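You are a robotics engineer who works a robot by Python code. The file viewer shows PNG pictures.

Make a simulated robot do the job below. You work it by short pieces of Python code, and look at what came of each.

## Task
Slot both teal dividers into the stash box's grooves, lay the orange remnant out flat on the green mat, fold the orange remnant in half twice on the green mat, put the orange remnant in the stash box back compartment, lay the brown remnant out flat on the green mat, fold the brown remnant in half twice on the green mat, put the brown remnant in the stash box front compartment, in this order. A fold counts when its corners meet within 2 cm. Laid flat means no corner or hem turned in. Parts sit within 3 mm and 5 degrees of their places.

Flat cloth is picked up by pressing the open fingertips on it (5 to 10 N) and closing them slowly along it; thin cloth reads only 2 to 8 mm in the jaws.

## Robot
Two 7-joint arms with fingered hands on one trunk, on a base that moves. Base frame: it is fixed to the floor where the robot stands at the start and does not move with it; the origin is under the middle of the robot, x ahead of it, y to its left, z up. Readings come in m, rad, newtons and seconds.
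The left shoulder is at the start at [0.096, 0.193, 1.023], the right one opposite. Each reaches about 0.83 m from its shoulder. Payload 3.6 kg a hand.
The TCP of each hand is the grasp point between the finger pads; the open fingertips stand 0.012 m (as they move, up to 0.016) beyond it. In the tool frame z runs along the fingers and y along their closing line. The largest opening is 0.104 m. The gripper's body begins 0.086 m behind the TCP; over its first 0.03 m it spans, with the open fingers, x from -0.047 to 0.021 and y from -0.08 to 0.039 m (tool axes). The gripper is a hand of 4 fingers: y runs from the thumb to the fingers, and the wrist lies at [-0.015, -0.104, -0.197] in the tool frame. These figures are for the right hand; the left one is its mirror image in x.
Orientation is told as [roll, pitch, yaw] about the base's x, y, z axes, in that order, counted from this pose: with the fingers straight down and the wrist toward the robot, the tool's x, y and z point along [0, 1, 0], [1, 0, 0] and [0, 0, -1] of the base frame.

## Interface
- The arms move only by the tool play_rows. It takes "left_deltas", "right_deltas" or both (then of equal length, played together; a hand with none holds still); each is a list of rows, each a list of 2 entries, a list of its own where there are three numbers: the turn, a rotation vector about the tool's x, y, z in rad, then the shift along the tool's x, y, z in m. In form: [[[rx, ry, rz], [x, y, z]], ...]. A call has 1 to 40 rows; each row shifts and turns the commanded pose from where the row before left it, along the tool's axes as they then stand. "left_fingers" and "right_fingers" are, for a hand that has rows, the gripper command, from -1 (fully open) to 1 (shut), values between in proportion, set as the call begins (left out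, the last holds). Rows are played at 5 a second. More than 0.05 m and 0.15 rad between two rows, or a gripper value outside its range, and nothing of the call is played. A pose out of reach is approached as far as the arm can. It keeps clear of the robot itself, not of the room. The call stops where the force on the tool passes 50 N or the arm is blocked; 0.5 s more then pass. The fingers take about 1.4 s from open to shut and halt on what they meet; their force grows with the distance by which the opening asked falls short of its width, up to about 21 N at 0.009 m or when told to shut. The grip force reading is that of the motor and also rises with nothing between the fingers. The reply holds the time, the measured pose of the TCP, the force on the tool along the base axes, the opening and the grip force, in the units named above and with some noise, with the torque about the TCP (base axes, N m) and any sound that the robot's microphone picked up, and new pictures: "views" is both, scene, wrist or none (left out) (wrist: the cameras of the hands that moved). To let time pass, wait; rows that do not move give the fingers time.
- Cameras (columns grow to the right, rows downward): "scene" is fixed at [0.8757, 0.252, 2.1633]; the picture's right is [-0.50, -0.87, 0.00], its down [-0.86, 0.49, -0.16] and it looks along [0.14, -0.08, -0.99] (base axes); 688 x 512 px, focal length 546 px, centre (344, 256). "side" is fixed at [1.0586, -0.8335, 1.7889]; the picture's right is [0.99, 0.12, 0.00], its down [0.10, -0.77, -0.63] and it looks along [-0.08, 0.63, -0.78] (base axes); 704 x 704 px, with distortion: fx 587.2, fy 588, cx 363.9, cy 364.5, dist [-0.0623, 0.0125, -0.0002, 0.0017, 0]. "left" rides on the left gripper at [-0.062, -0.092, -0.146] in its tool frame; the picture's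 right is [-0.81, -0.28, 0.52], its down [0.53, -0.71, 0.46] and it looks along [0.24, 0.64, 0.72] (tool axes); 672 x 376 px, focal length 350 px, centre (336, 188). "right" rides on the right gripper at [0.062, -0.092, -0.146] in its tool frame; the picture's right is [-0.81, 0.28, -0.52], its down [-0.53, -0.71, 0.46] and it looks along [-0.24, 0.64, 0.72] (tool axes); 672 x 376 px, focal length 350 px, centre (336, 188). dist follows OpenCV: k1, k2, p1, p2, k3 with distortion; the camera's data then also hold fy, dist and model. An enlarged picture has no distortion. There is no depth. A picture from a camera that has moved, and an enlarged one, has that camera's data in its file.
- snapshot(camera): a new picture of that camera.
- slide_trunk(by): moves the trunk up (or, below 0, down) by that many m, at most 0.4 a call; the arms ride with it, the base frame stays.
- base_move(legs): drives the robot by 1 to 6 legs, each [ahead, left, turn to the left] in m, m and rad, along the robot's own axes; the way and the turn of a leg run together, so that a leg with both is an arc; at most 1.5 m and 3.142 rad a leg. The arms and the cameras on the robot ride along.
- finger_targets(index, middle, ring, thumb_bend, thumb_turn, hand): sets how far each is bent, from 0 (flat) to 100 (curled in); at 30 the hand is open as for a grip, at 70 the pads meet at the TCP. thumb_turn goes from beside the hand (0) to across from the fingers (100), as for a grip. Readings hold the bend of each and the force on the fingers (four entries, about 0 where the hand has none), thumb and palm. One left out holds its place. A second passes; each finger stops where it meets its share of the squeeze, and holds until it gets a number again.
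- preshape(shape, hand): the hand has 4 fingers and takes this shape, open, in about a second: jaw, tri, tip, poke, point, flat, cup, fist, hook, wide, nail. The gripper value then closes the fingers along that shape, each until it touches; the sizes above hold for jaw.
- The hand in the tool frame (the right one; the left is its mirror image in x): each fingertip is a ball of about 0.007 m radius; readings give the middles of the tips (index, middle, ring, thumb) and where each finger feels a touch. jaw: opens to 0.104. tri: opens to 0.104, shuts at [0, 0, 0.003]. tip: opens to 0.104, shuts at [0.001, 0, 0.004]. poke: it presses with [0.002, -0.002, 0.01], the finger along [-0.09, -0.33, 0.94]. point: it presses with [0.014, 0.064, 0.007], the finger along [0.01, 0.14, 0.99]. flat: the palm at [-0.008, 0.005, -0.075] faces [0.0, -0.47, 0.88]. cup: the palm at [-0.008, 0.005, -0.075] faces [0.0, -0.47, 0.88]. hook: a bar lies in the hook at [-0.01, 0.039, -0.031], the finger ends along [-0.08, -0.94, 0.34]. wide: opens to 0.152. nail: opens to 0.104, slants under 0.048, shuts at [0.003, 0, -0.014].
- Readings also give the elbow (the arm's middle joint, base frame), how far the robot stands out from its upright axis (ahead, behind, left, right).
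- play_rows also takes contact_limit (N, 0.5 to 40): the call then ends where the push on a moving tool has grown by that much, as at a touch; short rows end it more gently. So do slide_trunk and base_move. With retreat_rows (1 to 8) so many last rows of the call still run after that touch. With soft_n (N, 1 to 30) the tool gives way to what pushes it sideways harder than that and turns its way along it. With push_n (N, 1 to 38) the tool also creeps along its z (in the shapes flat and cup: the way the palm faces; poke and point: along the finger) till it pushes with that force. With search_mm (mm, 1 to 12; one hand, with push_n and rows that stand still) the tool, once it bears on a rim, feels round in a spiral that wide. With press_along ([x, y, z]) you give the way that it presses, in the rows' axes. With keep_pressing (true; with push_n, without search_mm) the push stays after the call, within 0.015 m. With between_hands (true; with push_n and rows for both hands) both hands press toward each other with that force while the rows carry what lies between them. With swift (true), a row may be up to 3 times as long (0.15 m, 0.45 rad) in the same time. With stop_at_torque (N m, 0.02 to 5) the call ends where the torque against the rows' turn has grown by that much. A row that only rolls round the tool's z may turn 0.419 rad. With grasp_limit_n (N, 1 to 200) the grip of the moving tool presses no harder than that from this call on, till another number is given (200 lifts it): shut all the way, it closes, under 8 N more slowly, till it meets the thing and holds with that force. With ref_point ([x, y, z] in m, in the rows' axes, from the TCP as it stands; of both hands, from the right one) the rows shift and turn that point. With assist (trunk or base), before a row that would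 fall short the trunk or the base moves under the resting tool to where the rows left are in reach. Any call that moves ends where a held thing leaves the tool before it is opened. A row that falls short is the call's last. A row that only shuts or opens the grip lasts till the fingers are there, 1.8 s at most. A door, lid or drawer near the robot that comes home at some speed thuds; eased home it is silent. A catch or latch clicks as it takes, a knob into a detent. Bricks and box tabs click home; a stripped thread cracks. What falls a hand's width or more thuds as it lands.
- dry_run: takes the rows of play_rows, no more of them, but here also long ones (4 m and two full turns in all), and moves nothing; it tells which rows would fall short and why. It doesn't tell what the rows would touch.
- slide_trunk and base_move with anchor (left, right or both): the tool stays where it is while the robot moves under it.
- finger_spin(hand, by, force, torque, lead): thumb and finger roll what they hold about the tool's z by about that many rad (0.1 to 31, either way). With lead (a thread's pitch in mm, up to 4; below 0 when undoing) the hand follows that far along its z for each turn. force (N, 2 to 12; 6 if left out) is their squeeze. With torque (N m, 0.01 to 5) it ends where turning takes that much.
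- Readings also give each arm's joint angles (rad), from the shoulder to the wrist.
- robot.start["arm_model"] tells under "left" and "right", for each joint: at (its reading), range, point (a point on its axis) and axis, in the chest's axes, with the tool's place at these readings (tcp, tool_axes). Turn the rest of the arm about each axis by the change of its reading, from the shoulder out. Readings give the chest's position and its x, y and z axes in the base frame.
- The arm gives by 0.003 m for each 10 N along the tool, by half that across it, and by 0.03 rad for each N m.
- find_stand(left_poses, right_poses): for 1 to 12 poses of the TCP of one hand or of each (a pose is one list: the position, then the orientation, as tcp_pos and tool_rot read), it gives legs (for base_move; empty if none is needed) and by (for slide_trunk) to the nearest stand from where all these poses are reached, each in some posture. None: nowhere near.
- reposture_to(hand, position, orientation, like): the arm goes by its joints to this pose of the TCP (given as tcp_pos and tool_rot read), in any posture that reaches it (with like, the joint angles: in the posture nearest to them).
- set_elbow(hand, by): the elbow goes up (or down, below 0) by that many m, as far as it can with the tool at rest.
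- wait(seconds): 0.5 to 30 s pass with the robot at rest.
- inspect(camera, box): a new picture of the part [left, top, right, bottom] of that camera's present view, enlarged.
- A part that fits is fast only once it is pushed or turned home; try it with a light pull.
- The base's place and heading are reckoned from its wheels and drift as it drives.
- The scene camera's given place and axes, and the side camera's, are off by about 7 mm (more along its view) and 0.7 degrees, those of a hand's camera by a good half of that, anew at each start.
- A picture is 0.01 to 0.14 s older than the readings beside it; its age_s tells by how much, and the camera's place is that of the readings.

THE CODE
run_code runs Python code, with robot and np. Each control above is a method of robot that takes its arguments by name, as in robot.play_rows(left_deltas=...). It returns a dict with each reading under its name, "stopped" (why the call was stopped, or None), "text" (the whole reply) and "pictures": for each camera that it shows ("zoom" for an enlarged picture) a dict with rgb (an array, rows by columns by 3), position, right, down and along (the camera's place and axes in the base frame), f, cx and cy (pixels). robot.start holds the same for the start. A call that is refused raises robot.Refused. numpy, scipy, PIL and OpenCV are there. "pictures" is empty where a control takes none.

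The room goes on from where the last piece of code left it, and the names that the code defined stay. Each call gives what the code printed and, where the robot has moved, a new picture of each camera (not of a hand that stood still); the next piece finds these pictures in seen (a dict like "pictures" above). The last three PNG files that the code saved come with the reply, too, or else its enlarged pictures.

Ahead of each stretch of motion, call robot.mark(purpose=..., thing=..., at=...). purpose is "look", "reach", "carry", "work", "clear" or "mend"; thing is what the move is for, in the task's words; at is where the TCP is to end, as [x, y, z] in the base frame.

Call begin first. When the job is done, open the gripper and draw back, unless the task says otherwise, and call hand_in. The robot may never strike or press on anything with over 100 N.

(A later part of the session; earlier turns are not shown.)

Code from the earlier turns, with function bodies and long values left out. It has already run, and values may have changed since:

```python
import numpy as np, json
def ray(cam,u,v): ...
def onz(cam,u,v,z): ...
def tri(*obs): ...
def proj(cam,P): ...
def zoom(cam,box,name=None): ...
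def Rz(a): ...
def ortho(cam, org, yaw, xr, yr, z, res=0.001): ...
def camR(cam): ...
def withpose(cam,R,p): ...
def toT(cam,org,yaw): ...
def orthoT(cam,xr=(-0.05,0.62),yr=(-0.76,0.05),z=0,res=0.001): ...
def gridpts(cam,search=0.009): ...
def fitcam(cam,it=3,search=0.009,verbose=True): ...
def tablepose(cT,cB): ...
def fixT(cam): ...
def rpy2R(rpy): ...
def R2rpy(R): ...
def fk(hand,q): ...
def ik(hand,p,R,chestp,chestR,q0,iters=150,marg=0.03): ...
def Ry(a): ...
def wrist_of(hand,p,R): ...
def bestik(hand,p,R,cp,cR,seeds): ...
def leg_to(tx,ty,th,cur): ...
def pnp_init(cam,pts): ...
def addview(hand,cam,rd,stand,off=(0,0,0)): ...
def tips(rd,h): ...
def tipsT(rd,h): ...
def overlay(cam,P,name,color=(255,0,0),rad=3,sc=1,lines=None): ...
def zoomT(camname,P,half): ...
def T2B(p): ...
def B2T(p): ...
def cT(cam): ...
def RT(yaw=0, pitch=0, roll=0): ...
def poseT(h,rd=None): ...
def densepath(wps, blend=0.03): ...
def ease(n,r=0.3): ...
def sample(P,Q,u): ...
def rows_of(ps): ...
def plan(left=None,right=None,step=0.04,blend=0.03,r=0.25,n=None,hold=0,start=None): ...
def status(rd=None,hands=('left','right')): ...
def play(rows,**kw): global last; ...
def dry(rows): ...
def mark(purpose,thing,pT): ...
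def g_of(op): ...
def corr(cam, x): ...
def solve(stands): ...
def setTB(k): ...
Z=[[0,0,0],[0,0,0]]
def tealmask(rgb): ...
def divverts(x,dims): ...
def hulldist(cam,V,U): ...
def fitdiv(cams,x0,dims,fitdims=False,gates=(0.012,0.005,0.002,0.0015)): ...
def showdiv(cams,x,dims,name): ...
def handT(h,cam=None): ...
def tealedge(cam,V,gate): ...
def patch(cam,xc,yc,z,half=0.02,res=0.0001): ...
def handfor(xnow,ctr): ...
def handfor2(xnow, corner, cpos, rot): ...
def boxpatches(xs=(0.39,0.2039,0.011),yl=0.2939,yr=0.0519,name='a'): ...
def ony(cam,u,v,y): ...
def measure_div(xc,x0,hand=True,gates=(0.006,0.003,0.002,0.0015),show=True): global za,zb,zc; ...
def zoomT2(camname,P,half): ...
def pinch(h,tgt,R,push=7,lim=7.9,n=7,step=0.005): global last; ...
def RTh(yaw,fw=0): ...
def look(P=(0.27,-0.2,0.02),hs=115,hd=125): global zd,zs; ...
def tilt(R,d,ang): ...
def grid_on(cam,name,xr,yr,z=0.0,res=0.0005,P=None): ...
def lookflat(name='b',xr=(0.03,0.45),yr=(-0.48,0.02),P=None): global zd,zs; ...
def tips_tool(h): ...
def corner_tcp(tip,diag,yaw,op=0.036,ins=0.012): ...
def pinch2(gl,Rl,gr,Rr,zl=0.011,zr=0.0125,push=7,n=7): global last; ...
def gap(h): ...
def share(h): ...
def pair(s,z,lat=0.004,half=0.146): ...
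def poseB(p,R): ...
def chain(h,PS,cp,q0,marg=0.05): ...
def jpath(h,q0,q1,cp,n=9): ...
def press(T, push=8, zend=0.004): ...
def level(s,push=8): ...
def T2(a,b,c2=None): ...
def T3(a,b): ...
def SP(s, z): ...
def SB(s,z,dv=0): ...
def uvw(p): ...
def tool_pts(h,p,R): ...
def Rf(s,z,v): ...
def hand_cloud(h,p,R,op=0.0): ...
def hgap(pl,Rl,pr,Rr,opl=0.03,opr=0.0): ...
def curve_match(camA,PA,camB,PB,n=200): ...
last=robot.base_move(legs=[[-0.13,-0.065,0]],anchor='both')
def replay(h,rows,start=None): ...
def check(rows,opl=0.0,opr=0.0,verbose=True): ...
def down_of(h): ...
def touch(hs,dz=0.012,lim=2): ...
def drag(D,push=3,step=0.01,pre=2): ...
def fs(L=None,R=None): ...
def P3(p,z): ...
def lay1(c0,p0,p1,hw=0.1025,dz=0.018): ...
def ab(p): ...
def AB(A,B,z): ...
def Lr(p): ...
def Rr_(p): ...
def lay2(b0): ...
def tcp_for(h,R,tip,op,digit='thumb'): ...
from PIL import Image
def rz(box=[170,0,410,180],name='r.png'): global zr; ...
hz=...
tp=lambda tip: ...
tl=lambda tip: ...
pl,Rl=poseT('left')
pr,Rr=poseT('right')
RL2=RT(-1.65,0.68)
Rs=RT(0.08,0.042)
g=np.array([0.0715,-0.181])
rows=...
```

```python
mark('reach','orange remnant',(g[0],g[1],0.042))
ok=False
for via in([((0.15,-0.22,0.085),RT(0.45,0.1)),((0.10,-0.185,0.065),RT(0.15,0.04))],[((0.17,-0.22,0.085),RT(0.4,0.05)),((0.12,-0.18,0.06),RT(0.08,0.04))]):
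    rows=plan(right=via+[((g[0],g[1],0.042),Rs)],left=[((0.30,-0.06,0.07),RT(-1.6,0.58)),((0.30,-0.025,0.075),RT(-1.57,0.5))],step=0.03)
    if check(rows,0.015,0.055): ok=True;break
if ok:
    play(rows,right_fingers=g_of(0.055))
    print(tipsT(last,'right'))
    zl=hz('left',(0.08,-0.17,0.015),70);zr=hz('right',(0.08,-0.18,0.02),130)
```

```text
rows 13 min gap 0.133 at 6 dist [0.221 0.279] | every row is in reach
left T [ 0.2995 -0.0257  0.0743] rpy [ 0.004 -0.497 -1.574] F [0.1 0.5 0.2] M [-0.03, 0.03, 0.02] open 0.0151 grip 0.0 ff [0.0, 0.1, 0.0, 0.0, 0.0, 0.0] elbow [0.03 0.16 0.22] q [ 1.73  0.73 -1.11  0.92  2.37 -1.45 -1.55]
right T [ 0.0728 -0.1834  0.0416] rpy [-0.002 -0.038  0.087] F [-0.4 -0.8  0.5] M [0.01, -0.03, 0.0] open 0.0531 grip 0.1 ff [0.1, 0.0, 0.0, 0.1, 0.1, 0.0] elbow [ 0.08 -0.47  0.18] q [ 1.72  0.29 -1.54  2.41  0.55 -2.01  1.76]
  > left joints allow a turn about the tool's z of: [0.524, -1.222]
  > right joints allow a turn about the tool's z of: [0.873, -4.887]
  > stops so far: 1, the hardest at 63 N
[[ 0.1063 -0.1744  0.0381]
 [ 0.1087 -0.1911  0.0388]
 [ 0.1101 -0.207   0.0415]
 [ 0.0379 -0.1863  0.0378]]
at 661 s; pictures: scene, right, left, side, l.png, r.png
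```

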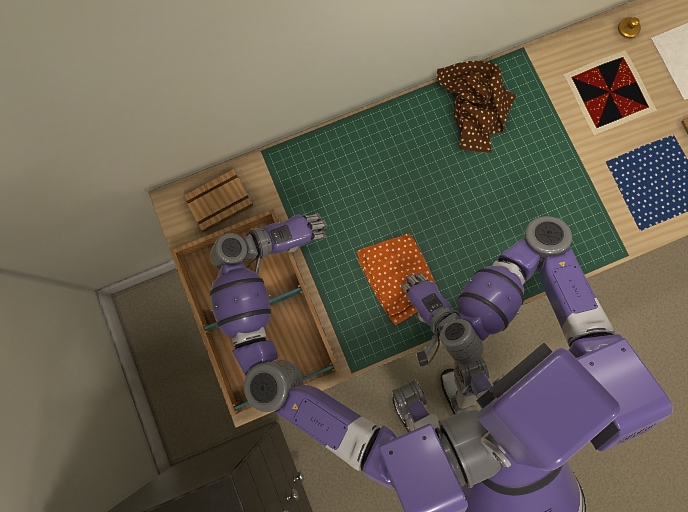

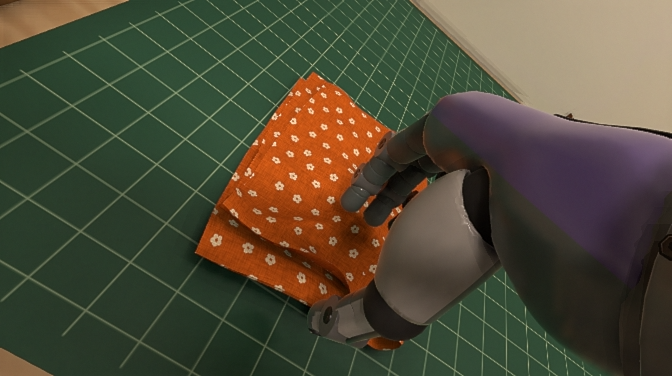

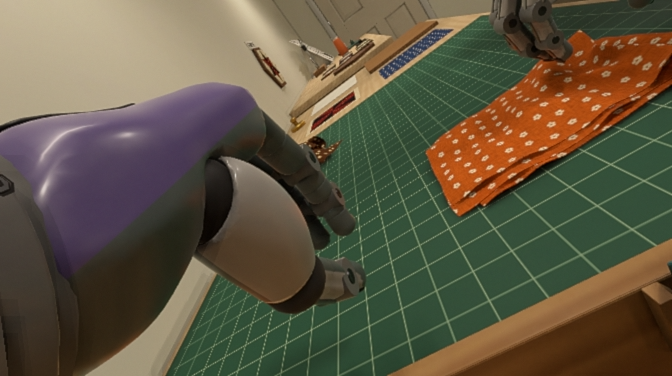

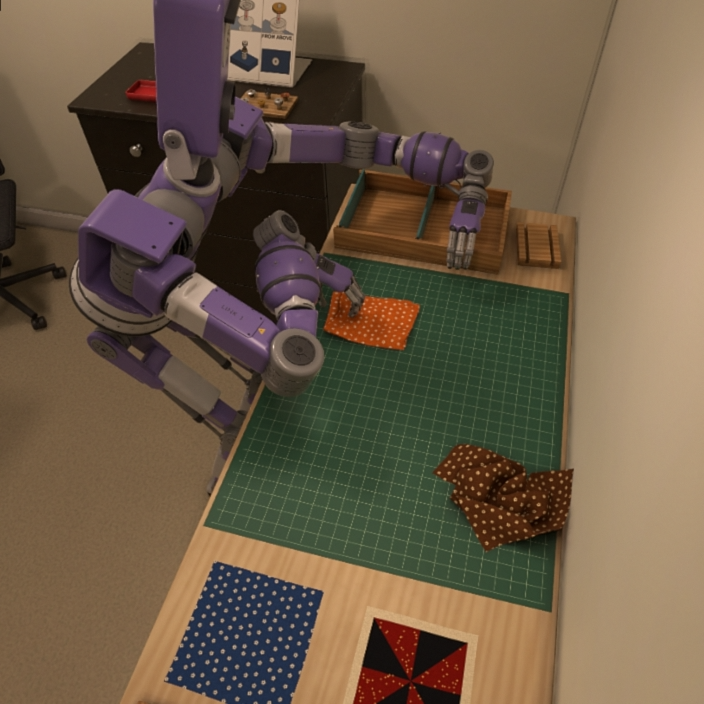

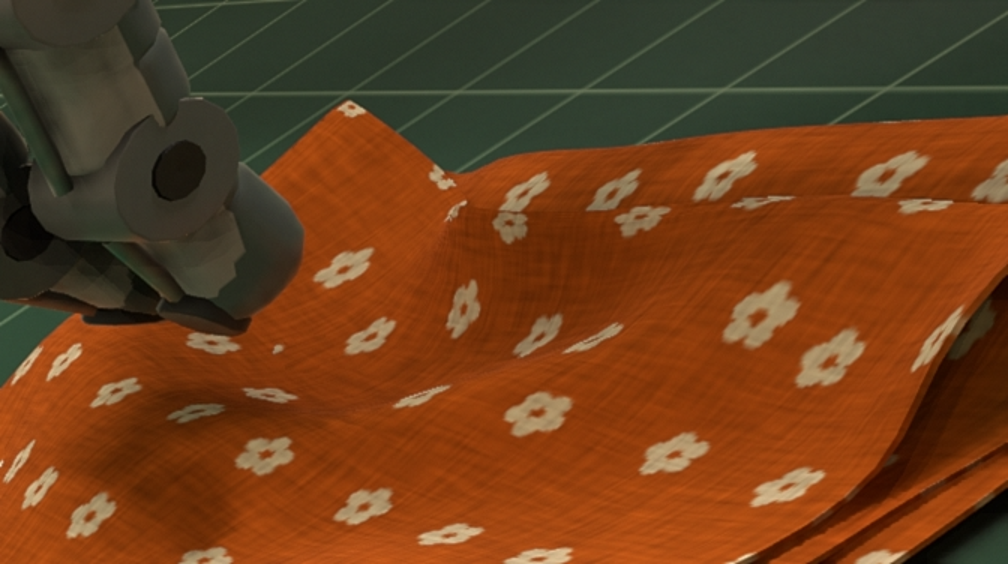

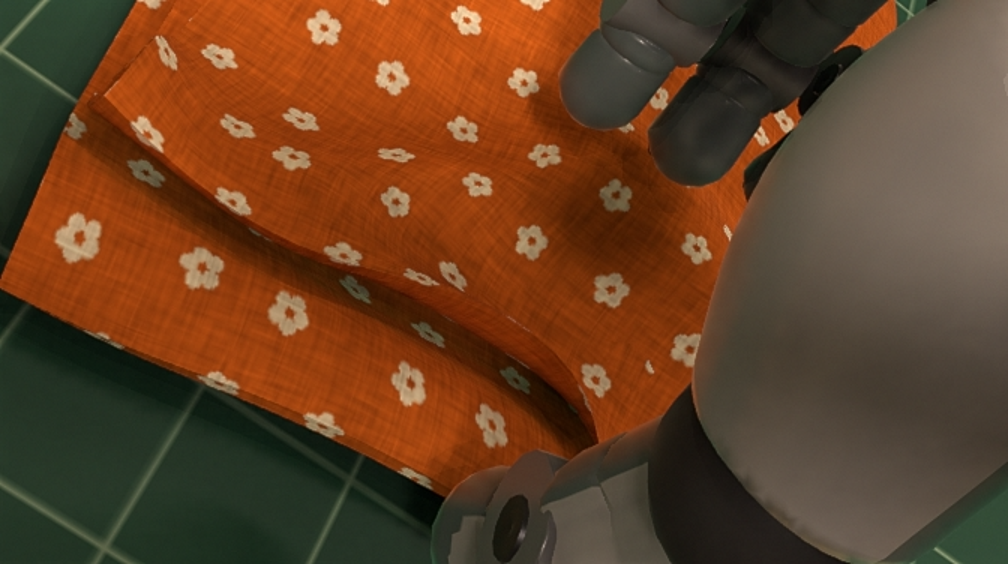

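```python
s=press({'right':((0.0705,-0.181),Rs)},push=5)
print(tipsT(last,'right'))
def scoop(h,drift,n=10,push=5,k=8):
    # drift: along tool y, total
    rows=[[[0,0,0],[0,drift/k if i<k else 0,0]] for i in range(n)]
    play({h+'_deltas':rows},push_n=push,grasp_limit_n=7.9,**{h+'_fingers':1})
    print('gap',gap(h));print(tipsT(last,h))
if abs(s['right'][0])>0.012: s=level(s,5)
scoop('right',0.024)
zr=hz('right',(0.09,-0.18,0.03),130);zl=hz('left',(0.09,-0.17,0.025),70)
```

```text
STOPPED: stopped in row 8 (right hand): the force on the tool changed by as much as was asked; the commanded pose now lies on the row's line, as far along as the tool got
right T [ 0.0696 -0.1806  0.0135] rpy [-0.001 -0.038  0.078] F [ 1.  -0.8  0.6] M [-0.04, -0.06, -0.01] open 0.0555 grip 0.1 ff [0.0, 0.1, 0.0, 0.1, 0.0, 0.0] elbow [ 0.08 -0.46  0.21] q [ 1.84  0.28 -1.74  2.38  0.57 -1.89  1.93]
  > right joints allow a turn about the tool's z of: [0.873, -1.571]
  > stops so far: 1, the hardest at 63 N
  > stopped in row 8 (right hand): the force on the tool changed by as much as was asked; the commanded pose now lies on the row's line, as far along as the tool got
right T [ 0.0698 -0.1805  0.0133] rpy [-0.001 -0.04   0.078] F [-0.2 -0.9  3.9] M [-0.03, 0.04, -0.01] open 0.0555 grip 0.0 ff [0.0, 0.1, 0.0, 0.1, 2.8, 0.0] elbow [ 0.08 -0.46  0.21] q [ 1.83  0.28 -1.74  2.38  0.57 -1.89  1.93]
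  > right_touch: [-, -, -, [0.003, -0.0402, 0.0118]]
  > right joints allow a turn about the tool's z of: [0.873, -1.571]
  > stops so far: 1, the hardest at 63 N
{'right': (-0.0099, 3.9)}
[[ 0.1041 -0.1718  0.0111]
 [ 0.1056 -0.1885  0.0107]
 [ 0.1069 -0.2044  0.0133]
 [ 0.0339 -0.1832  0.009 ]]
right T [ 0.0943 -0.1786  0.0149] rpy [-0.001 -0.043  0.08 ] F [0.5 0.3 8.7] M [-0.09, 0.05, 0.02] open 0.0 grip 3.2 ff [0.0, 0.0, 0.0, 0.0, 0.1, 0.1] elbow [ 0.09 -0.47  0.21] q [ 1.85  0.3  -1.71  2.32  0.58 -1.82  1.86]
  > right joints allow a turn about the tool's z of: [1.047, -1.396]
  > stops so far: 1, the hardest at 63 N
gap 0.018
[[ 0.0984 -0.172   0.0112]
 [ 0.0994 -0.1887  0.0106]
 [ 0.0976 -0.2066  0.0141]
 [ 0.0809 -0.1795  0.0087]]
at 667 s; pictures: scene, right, side, r.png, l.png
```

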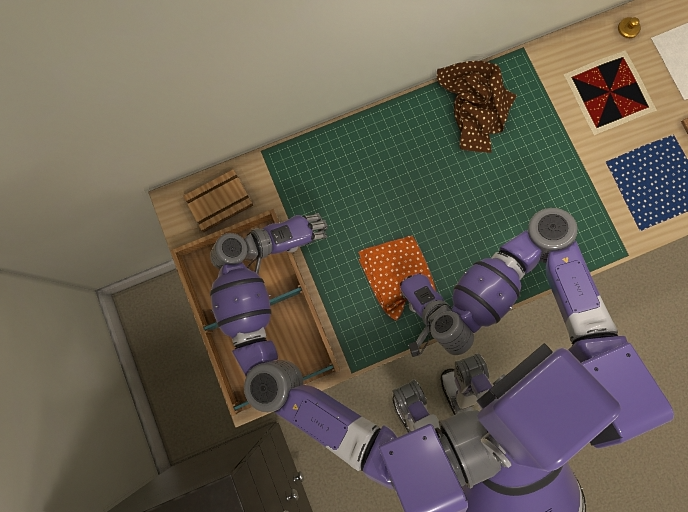

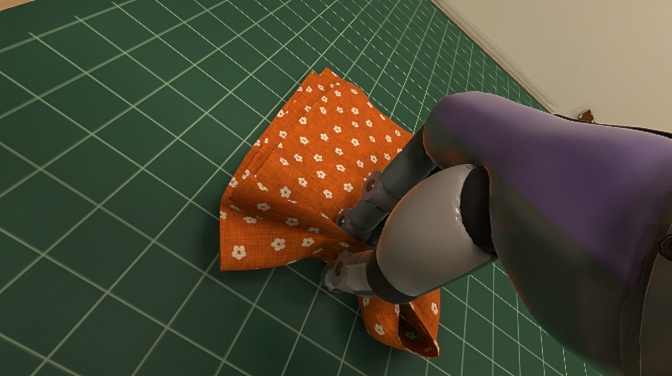

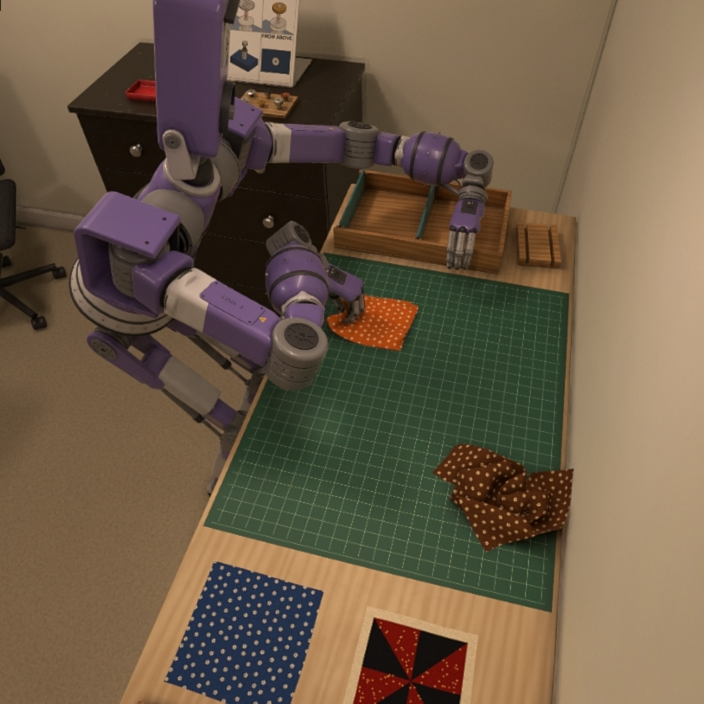

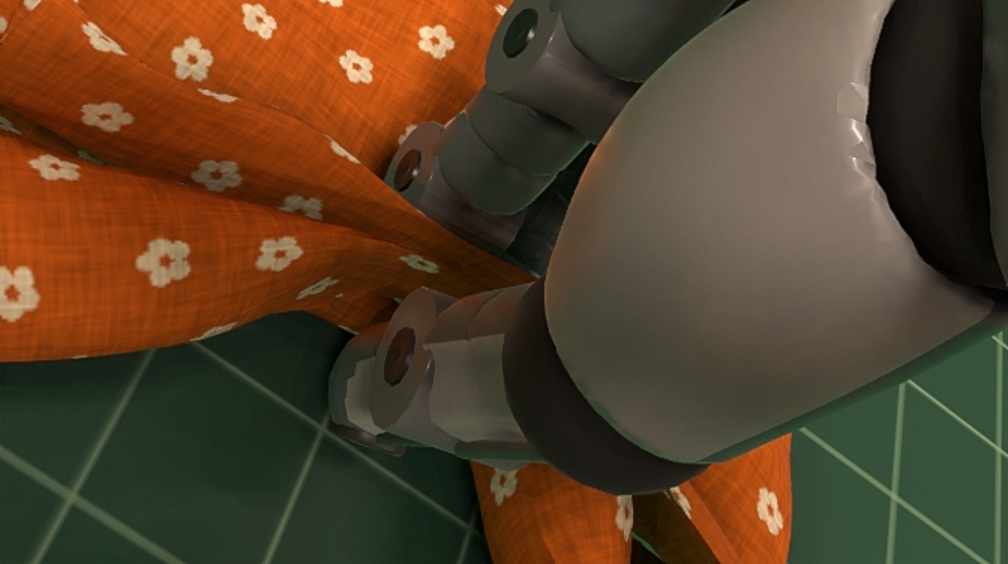

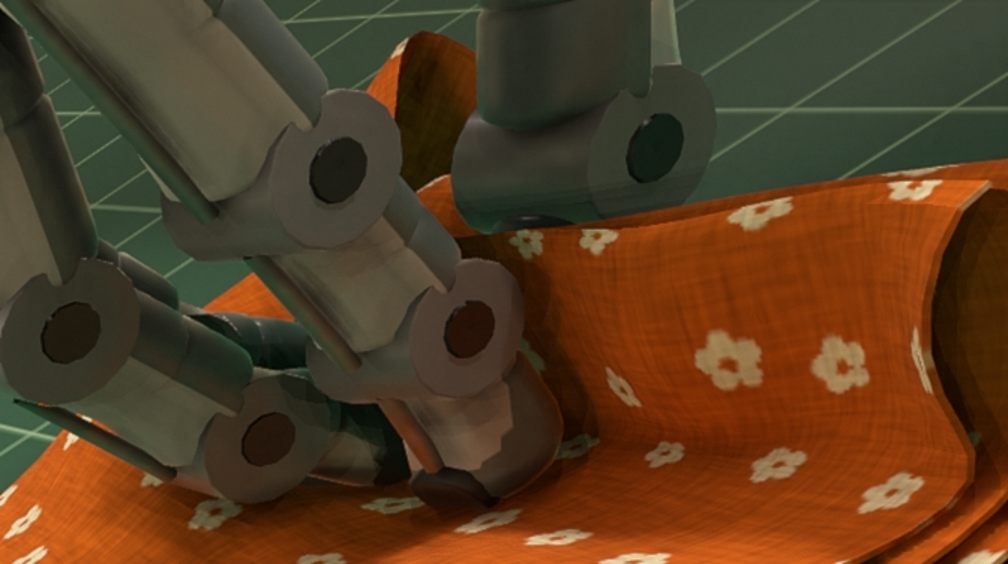

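```python
play({'right_deltas':[Z]*4},push_n=4,grasp_limit_n=14,right_fingers=1);print(gap('right'))
mark('work','orange remnant',(0.15,-0.18,0.185))
R0=RT(0.04,0.0)
rows=plan(right=[((0.098,-0.179,0.04),Rs),((0.125,-0.18,0.11),R0),((0.15,-0.18,0.185),RT(0,-0.05))],step=0.025)
if check(rows,0.015,0.0):
    play(rows);print(gap('right'))
    zl=hz('left',(0.15,-0.18,0.06),200)
    zd=zoomT('side',np.array([0.15,-0.18,0.08]),80);Image.fromarray(zd['rgb']).save('a.png')
```

```text
right T [ 0.0939 -0.1789  0.0148] rpy [-0.002 -0.041  0.08 ] F [ 0.6 -0.9  4.7] M [-0.04, 0.03, -0.03] open 0.0 grip 14.1 ff [0.0, 0.1, 0.0, 0.1, 0.0, 0.0] elbow [ 0.09 -0.47  0.21] q [ 1.85  0.3  -1.71  2.32  0.58 -1.82  1.86]
  > right joints allow a turn about the tool's z of: [1.047, -1.396]
  > stops so far: 1, the hardest at 63 N
0.0158
rows 9 min gap 0.156 at 5 dist [0.234 0.26 ] | every row is in reach
right T [ 0.1493 -0.1808  0.1833] rpy [-0.003  0.048  0.001] F [-0.3  0.5  1.3] M [-0.01, -0.01, 0.04] open 0.0 grip 13.6 ff [0.2, 0.0, 0.1, 0.0, 0.1, 0.0] elbow [ 0.09 -0.48  0.36] q [ 2.29  0.33 -1.43  2.1   1.22 -1.77  1.71]
  > right joints allow a turn about the tool's z of: [2.094, -4.189]
  > stops so far: 1, the hardest at 63 N
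0.0157
at 672 s; pictures: scene, right, side, l.png, a.png
```

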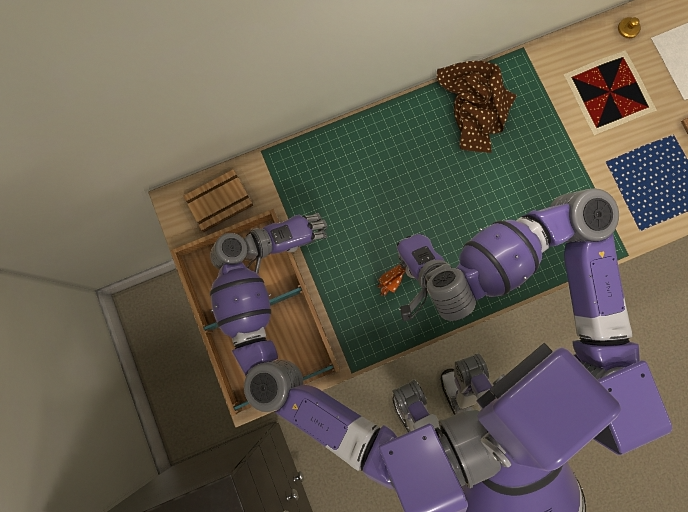

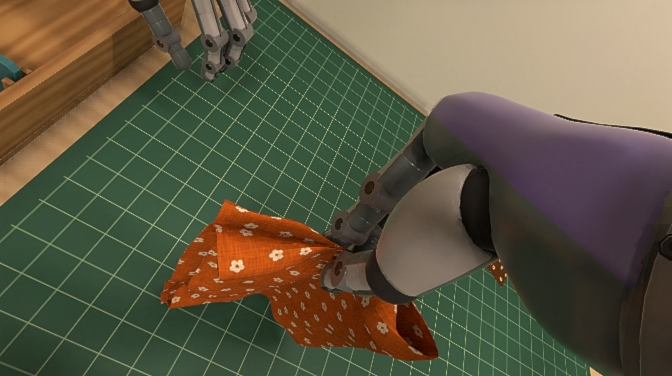

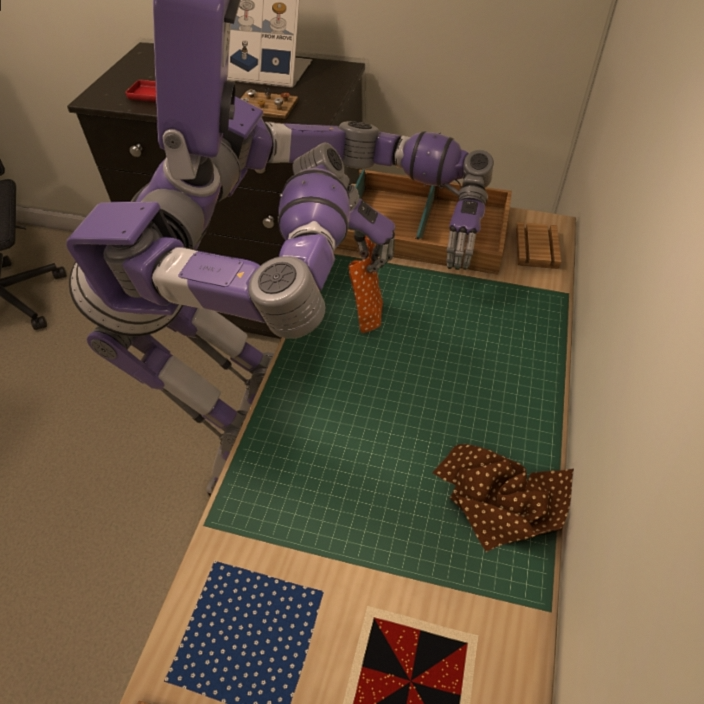

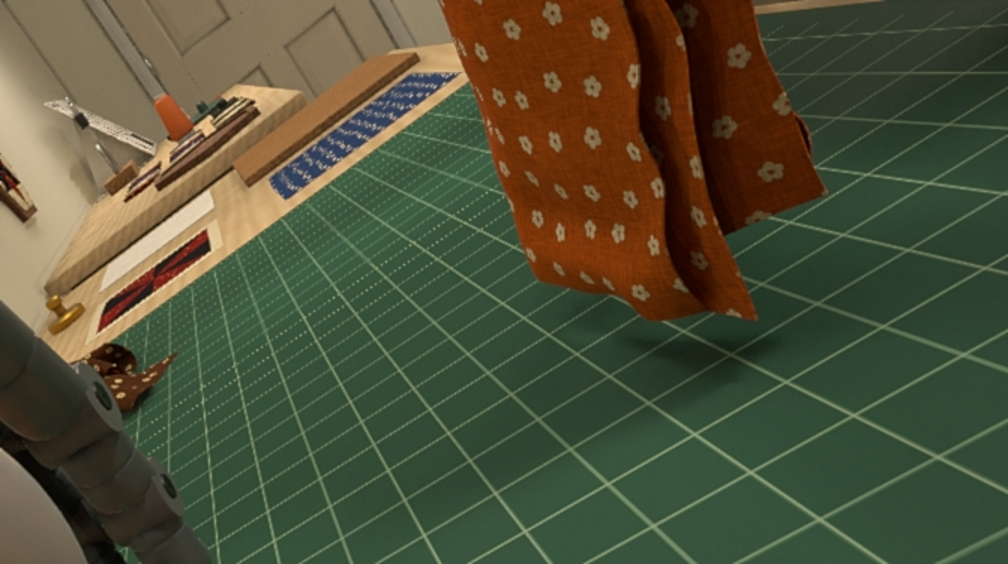

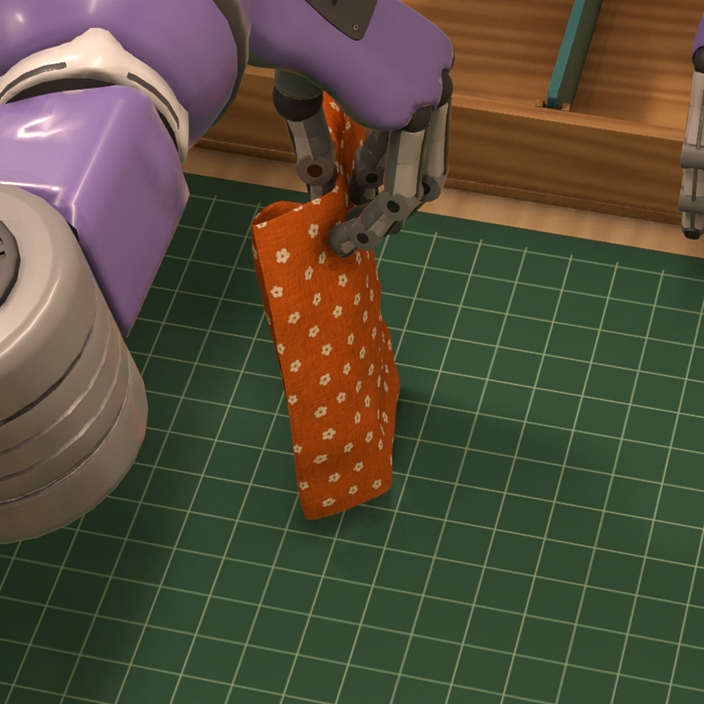

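```python
W4=[((0.172,-0.18,0.158),RT(0,-0.1)),((0.23,-0.18,0.138),RT(0,-0.18)),((0.268,-0.18,0.113),RT(0,-0.23)),((0.30,-0.18,0.075),RT(0,-0.28)),((0.322,-0.18,0.038),RT(0,-0.3)),((0.336,-0.18,0.023),RT(0,-0.3))]
print(check(plan(right=W4,step=0.02),0.015,0))
mark('work','orange remnant',W4[-1][0])
play(plan(right=W4[:2],step=0.018))
zl=hz('left',(0.19,-0.18,0.04),150)
zd=zoomT('side',np.array([0.2,-0.18,0.05]),80);Image.fromarray(zd['rgb']).save('a.png')
```

```text
rows 16 min gap 0.066 at 15 dist [0.154 0.237] | every row is in reach
True
right T [ 0.2298 -0.1818  0.1388] rpy [0.009 0.176 0.004] F [0.1 0.3 0.4] M [-0.02, 0.0, 0.0] open 0.0 grip 14.2 ff [0.0, 0.0, 0.0, 0.0, 0.0, 0.0] elbow [ 0.1  -0.48  0.32] q [ 2.18  0.32 -1.48  1.76  1.18 -1.59  1.42]
  > right joints allow a turn about the tool's z of: [1.745, -2.618]
  > stops so far: 1, the hardest at 63 N
at 680 s; pictures: scene, right, side, l.png, a.png
```

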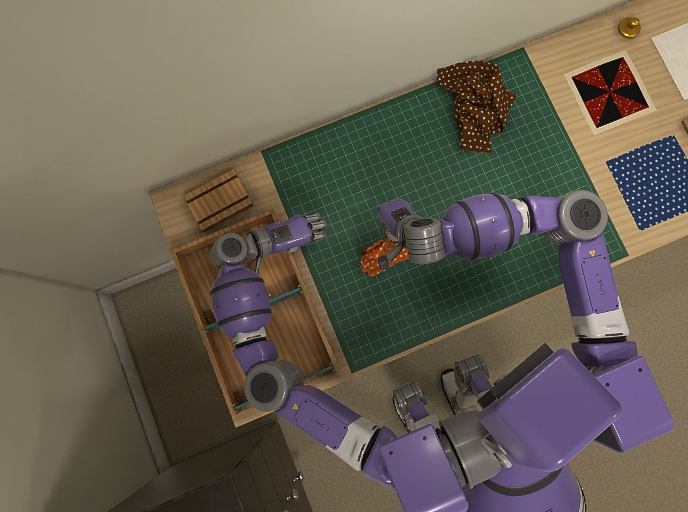

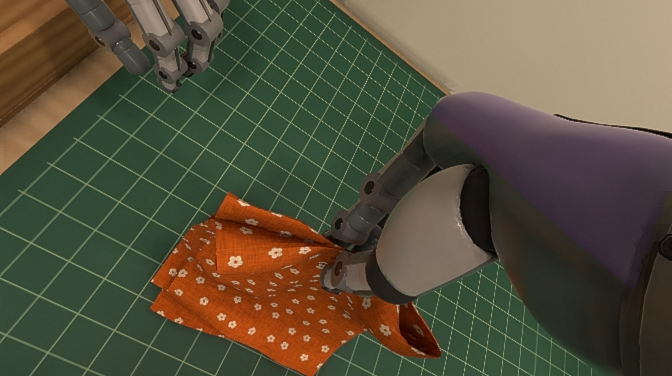

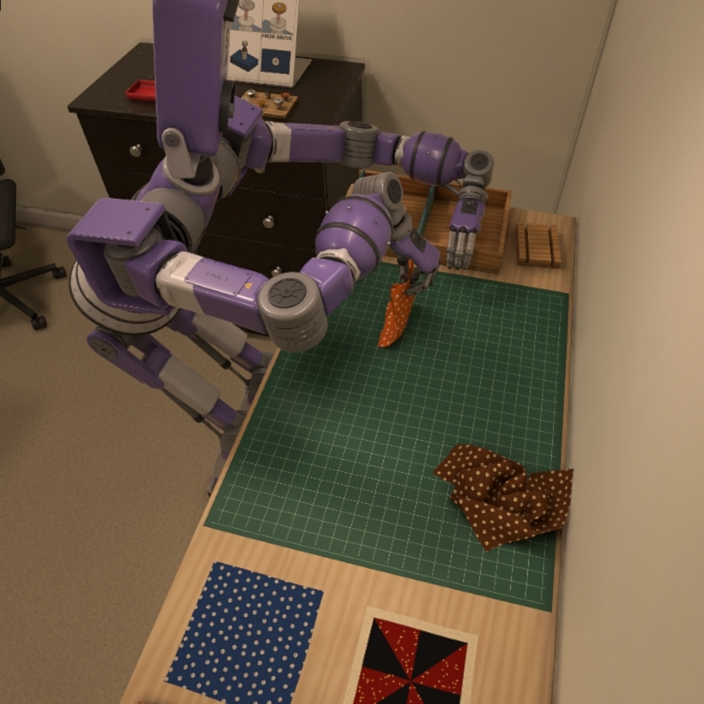

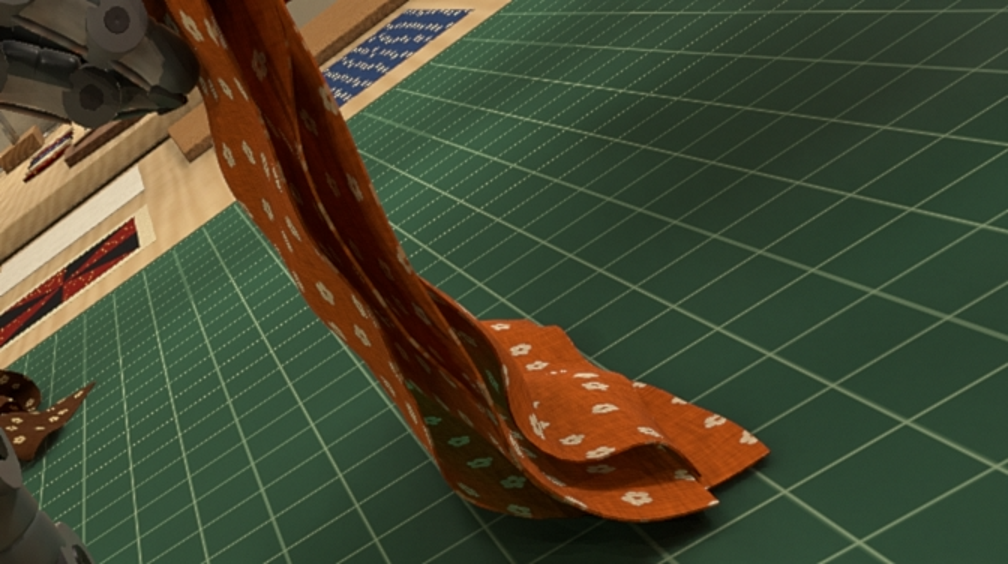

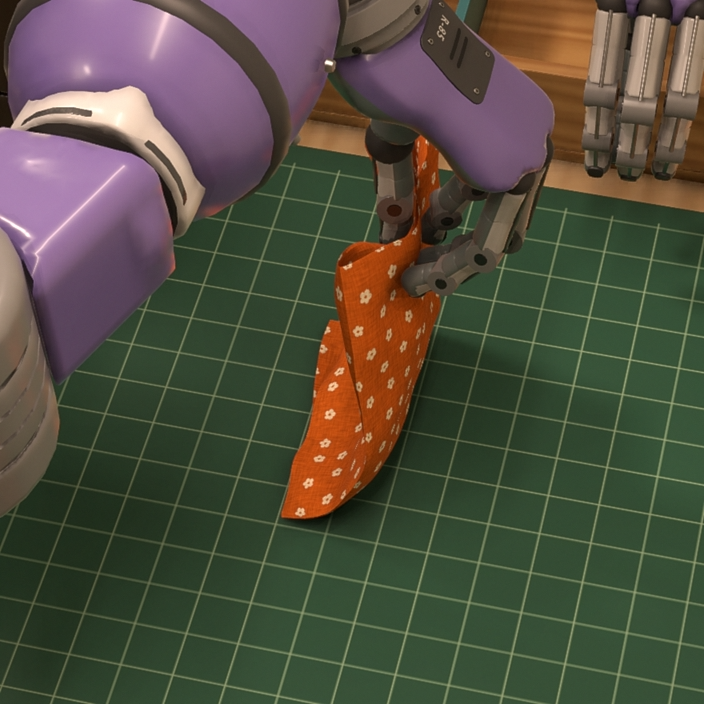

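```python
rows=plan(right=W4[2:],step=0.018)
if check(rows,0.015,0): play(rows)
print(tipsT(last,'right'))
zl=hz('left',(0.22,-0.14,0.01),110)
zd=zoomT('side',np.array([0.28,-0.18,0.02]),70);Image.fromarray(zd['rgb']).save('a.png')
```

```text
rows 11 min gap 0.065 at 10 dist [0.154 0.179] | every row is in reach
right T [ 0.3367 -0.1787  0.0217] rpy [-0.004  0.305 -0.004] F [0.6 0.4 3.8] M [-0.02, 0.03, -0.03] open 0.0 grip 14.6 ff [0.1, 0.0, 0.1, 0.0, 0.0, 0.0] elbow [ 0.11 -0.41  0.26] q [ 2.    0.1  -1.55  1.04  1.18 -1.33  0.99]
  > right joints allow a turn about the tool's z of: [0.698, -1.222]
  > stops so far: 1, the hardest at 63 N
[[ 0.336  -0.1688  0.0182]
 [ 0.3391 -0.1885  0.0161]
 [ 0.3373 -0.2069  0.0207]
 [ 0.3228 -0.1778  0.0214]]
at 686 s; pictures: scene, right, side, l.png, a.png
```

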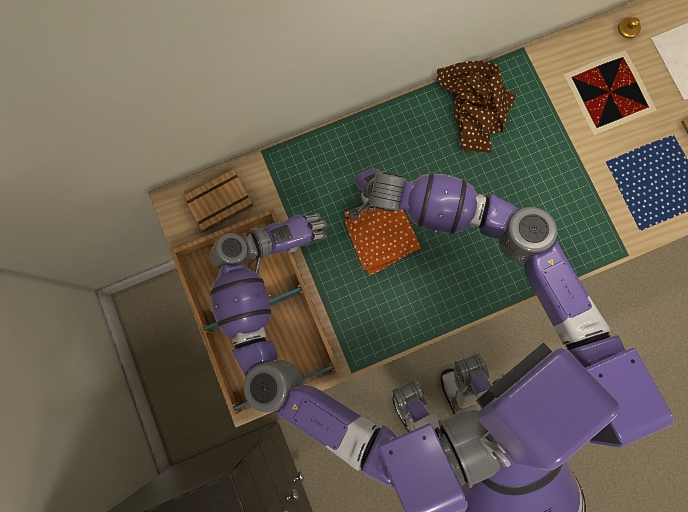

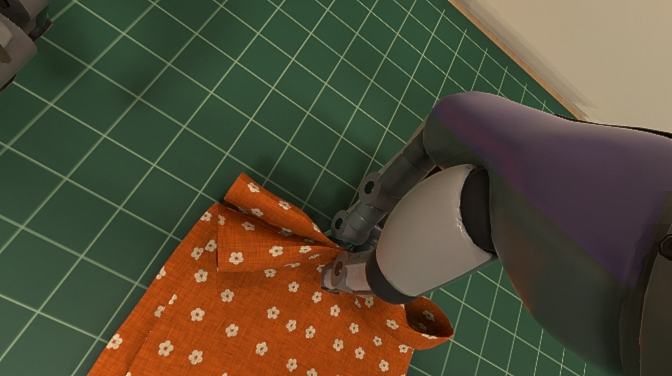

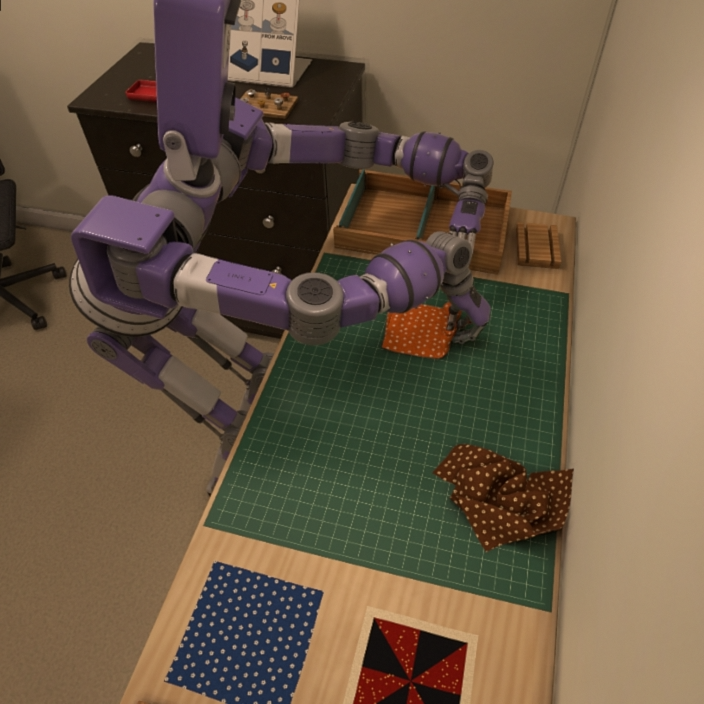

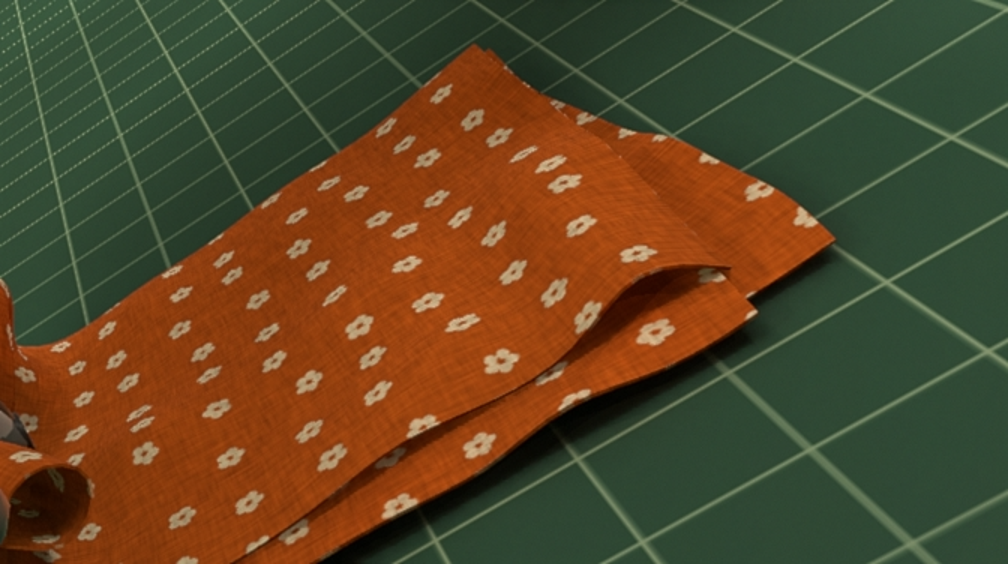

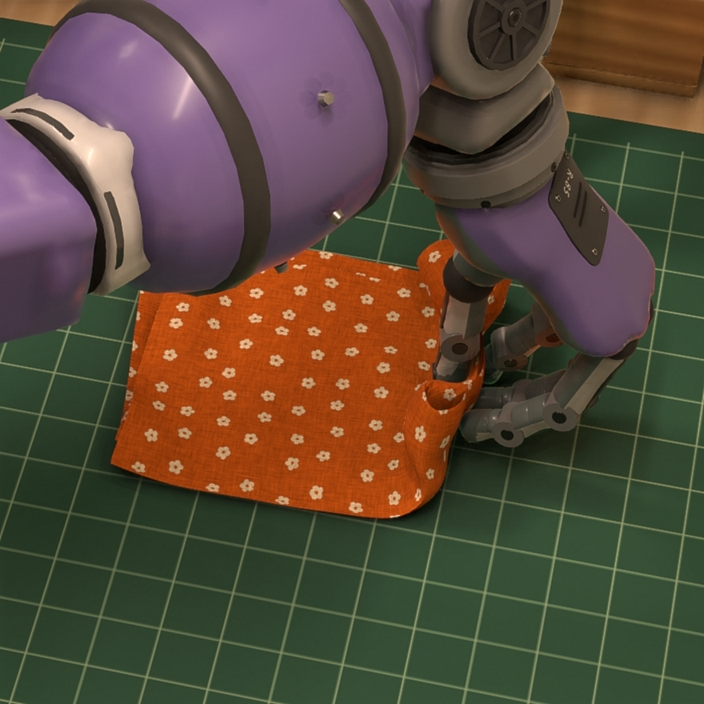

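```python
zs=zoomT('scene',np.array([0.22,-0.15,0.0]),42);Image.fromarray(zs['rgb']).save('b.png')
for nm,uv in[('OL',(730,268)),('IL',(757,313)),('IR',(834,240)),('fold',(475,45))]:
    print(nm,[np.round(onz(zl,uv[0]*2/3,uv[1]*2/3,zz),4) for zz in (0.003,0.008,0.014)])
zr=hz('right',(0.33,-0.13,0.03),130)
```

```text
OL [array([ 0.1908, -0.119 ,  0.003 ]), array([ 0.1924, -0.111 ,  0.008 ]), array([ 0.1943, -0.1014,  0.014 ])]
IL [array([ 0.1936, -0.1041,  0.003 ]), array([ 0.1951, -0.0966,  0.008 ]), array([ 0.1969, -0.0876,  0.014 ])]
IR [array([ 0.1775, -0.1108,  0.003 ]), array([ 0.1795, -0.1031,  0.008 ]), array([ 0.182 , -0.0938,  0.014 ])]
fold [array([ 0.1874, -0.2628,  0.003 ]), array([ 0.1891, -0.2501,  0.008 ]), array([ 0.1911, -0.2349,  0.014 ])]
at 686 s; pictures: b.png, r.png
```

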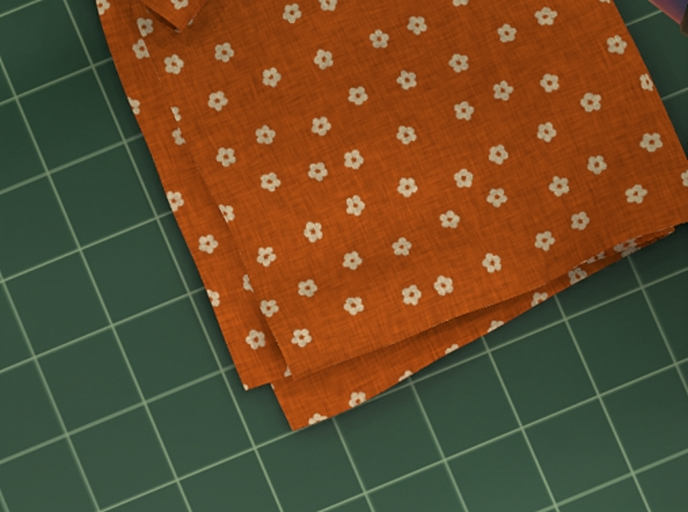

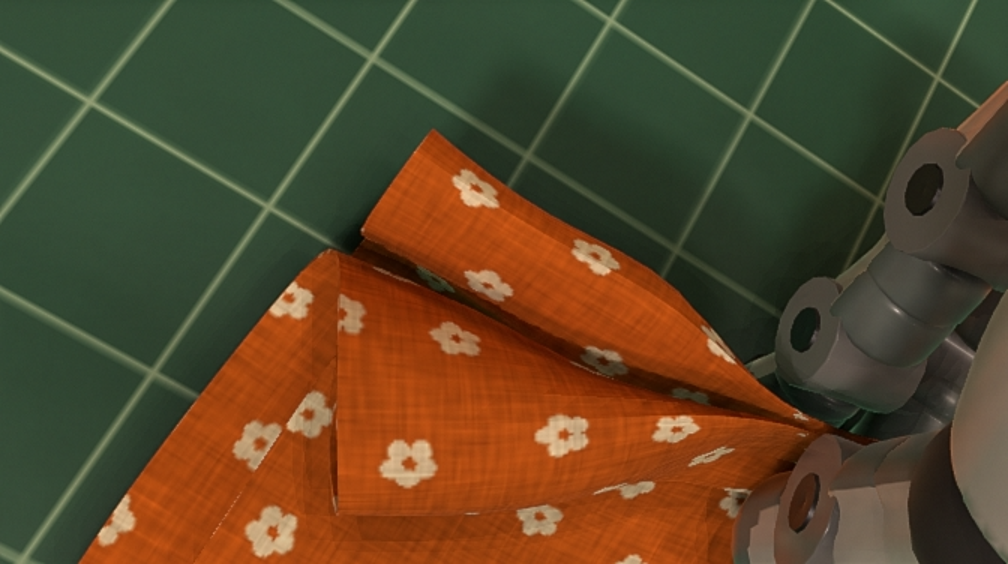

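```python
mark('clear','orange remnant',(0.35,-0.18,0.075))
Ra=RT(0,-0.15)
pa=tcp_for('right',Ra,(0.325,-0.178,0.033),0.035)
play(plan(right=[(pa,Ra)],n=4),right_fingers=g_of(0.035))
print(tipsT(last,'right'))
zr=hz('right',(0.33,-0.15,0.02),150)
zd=zoomT('side',np.array([0.31,-0.18,0.02]),55);Image.fromarray(zd['rgb']).save('a.png')
```

```text
right T [ 0.3482 -0.1794  0.0327] rpy [-0.     0.151 -0.003] F [-0.1  0.8  0.3] M [0.02, 0.02, 0.02] open 0.0354 grip 0.1 ff [0.0, 0.0, 0.0, 0.0, 0.0, 0.0] elbow [ 0.11 -0.43  0.27] q [ 2.02  0.15 -1.6   1.18  1.05 -1.26  1.12]
  > right joints allow a turn about the tool's z of: [0.873, -1.396]
  > stops so far: 1, the hardest at 63 N
[[ 0.3724 -0.1741  0.0249]
 [ 0.3725 -0.191   0.0246]
 [ 0.3735 -0.2067  0.0292]
 [ 0.3219 -0.1798  0.0338]]
at 688 s; pictures: scene, right, side, r.png, a.png
```

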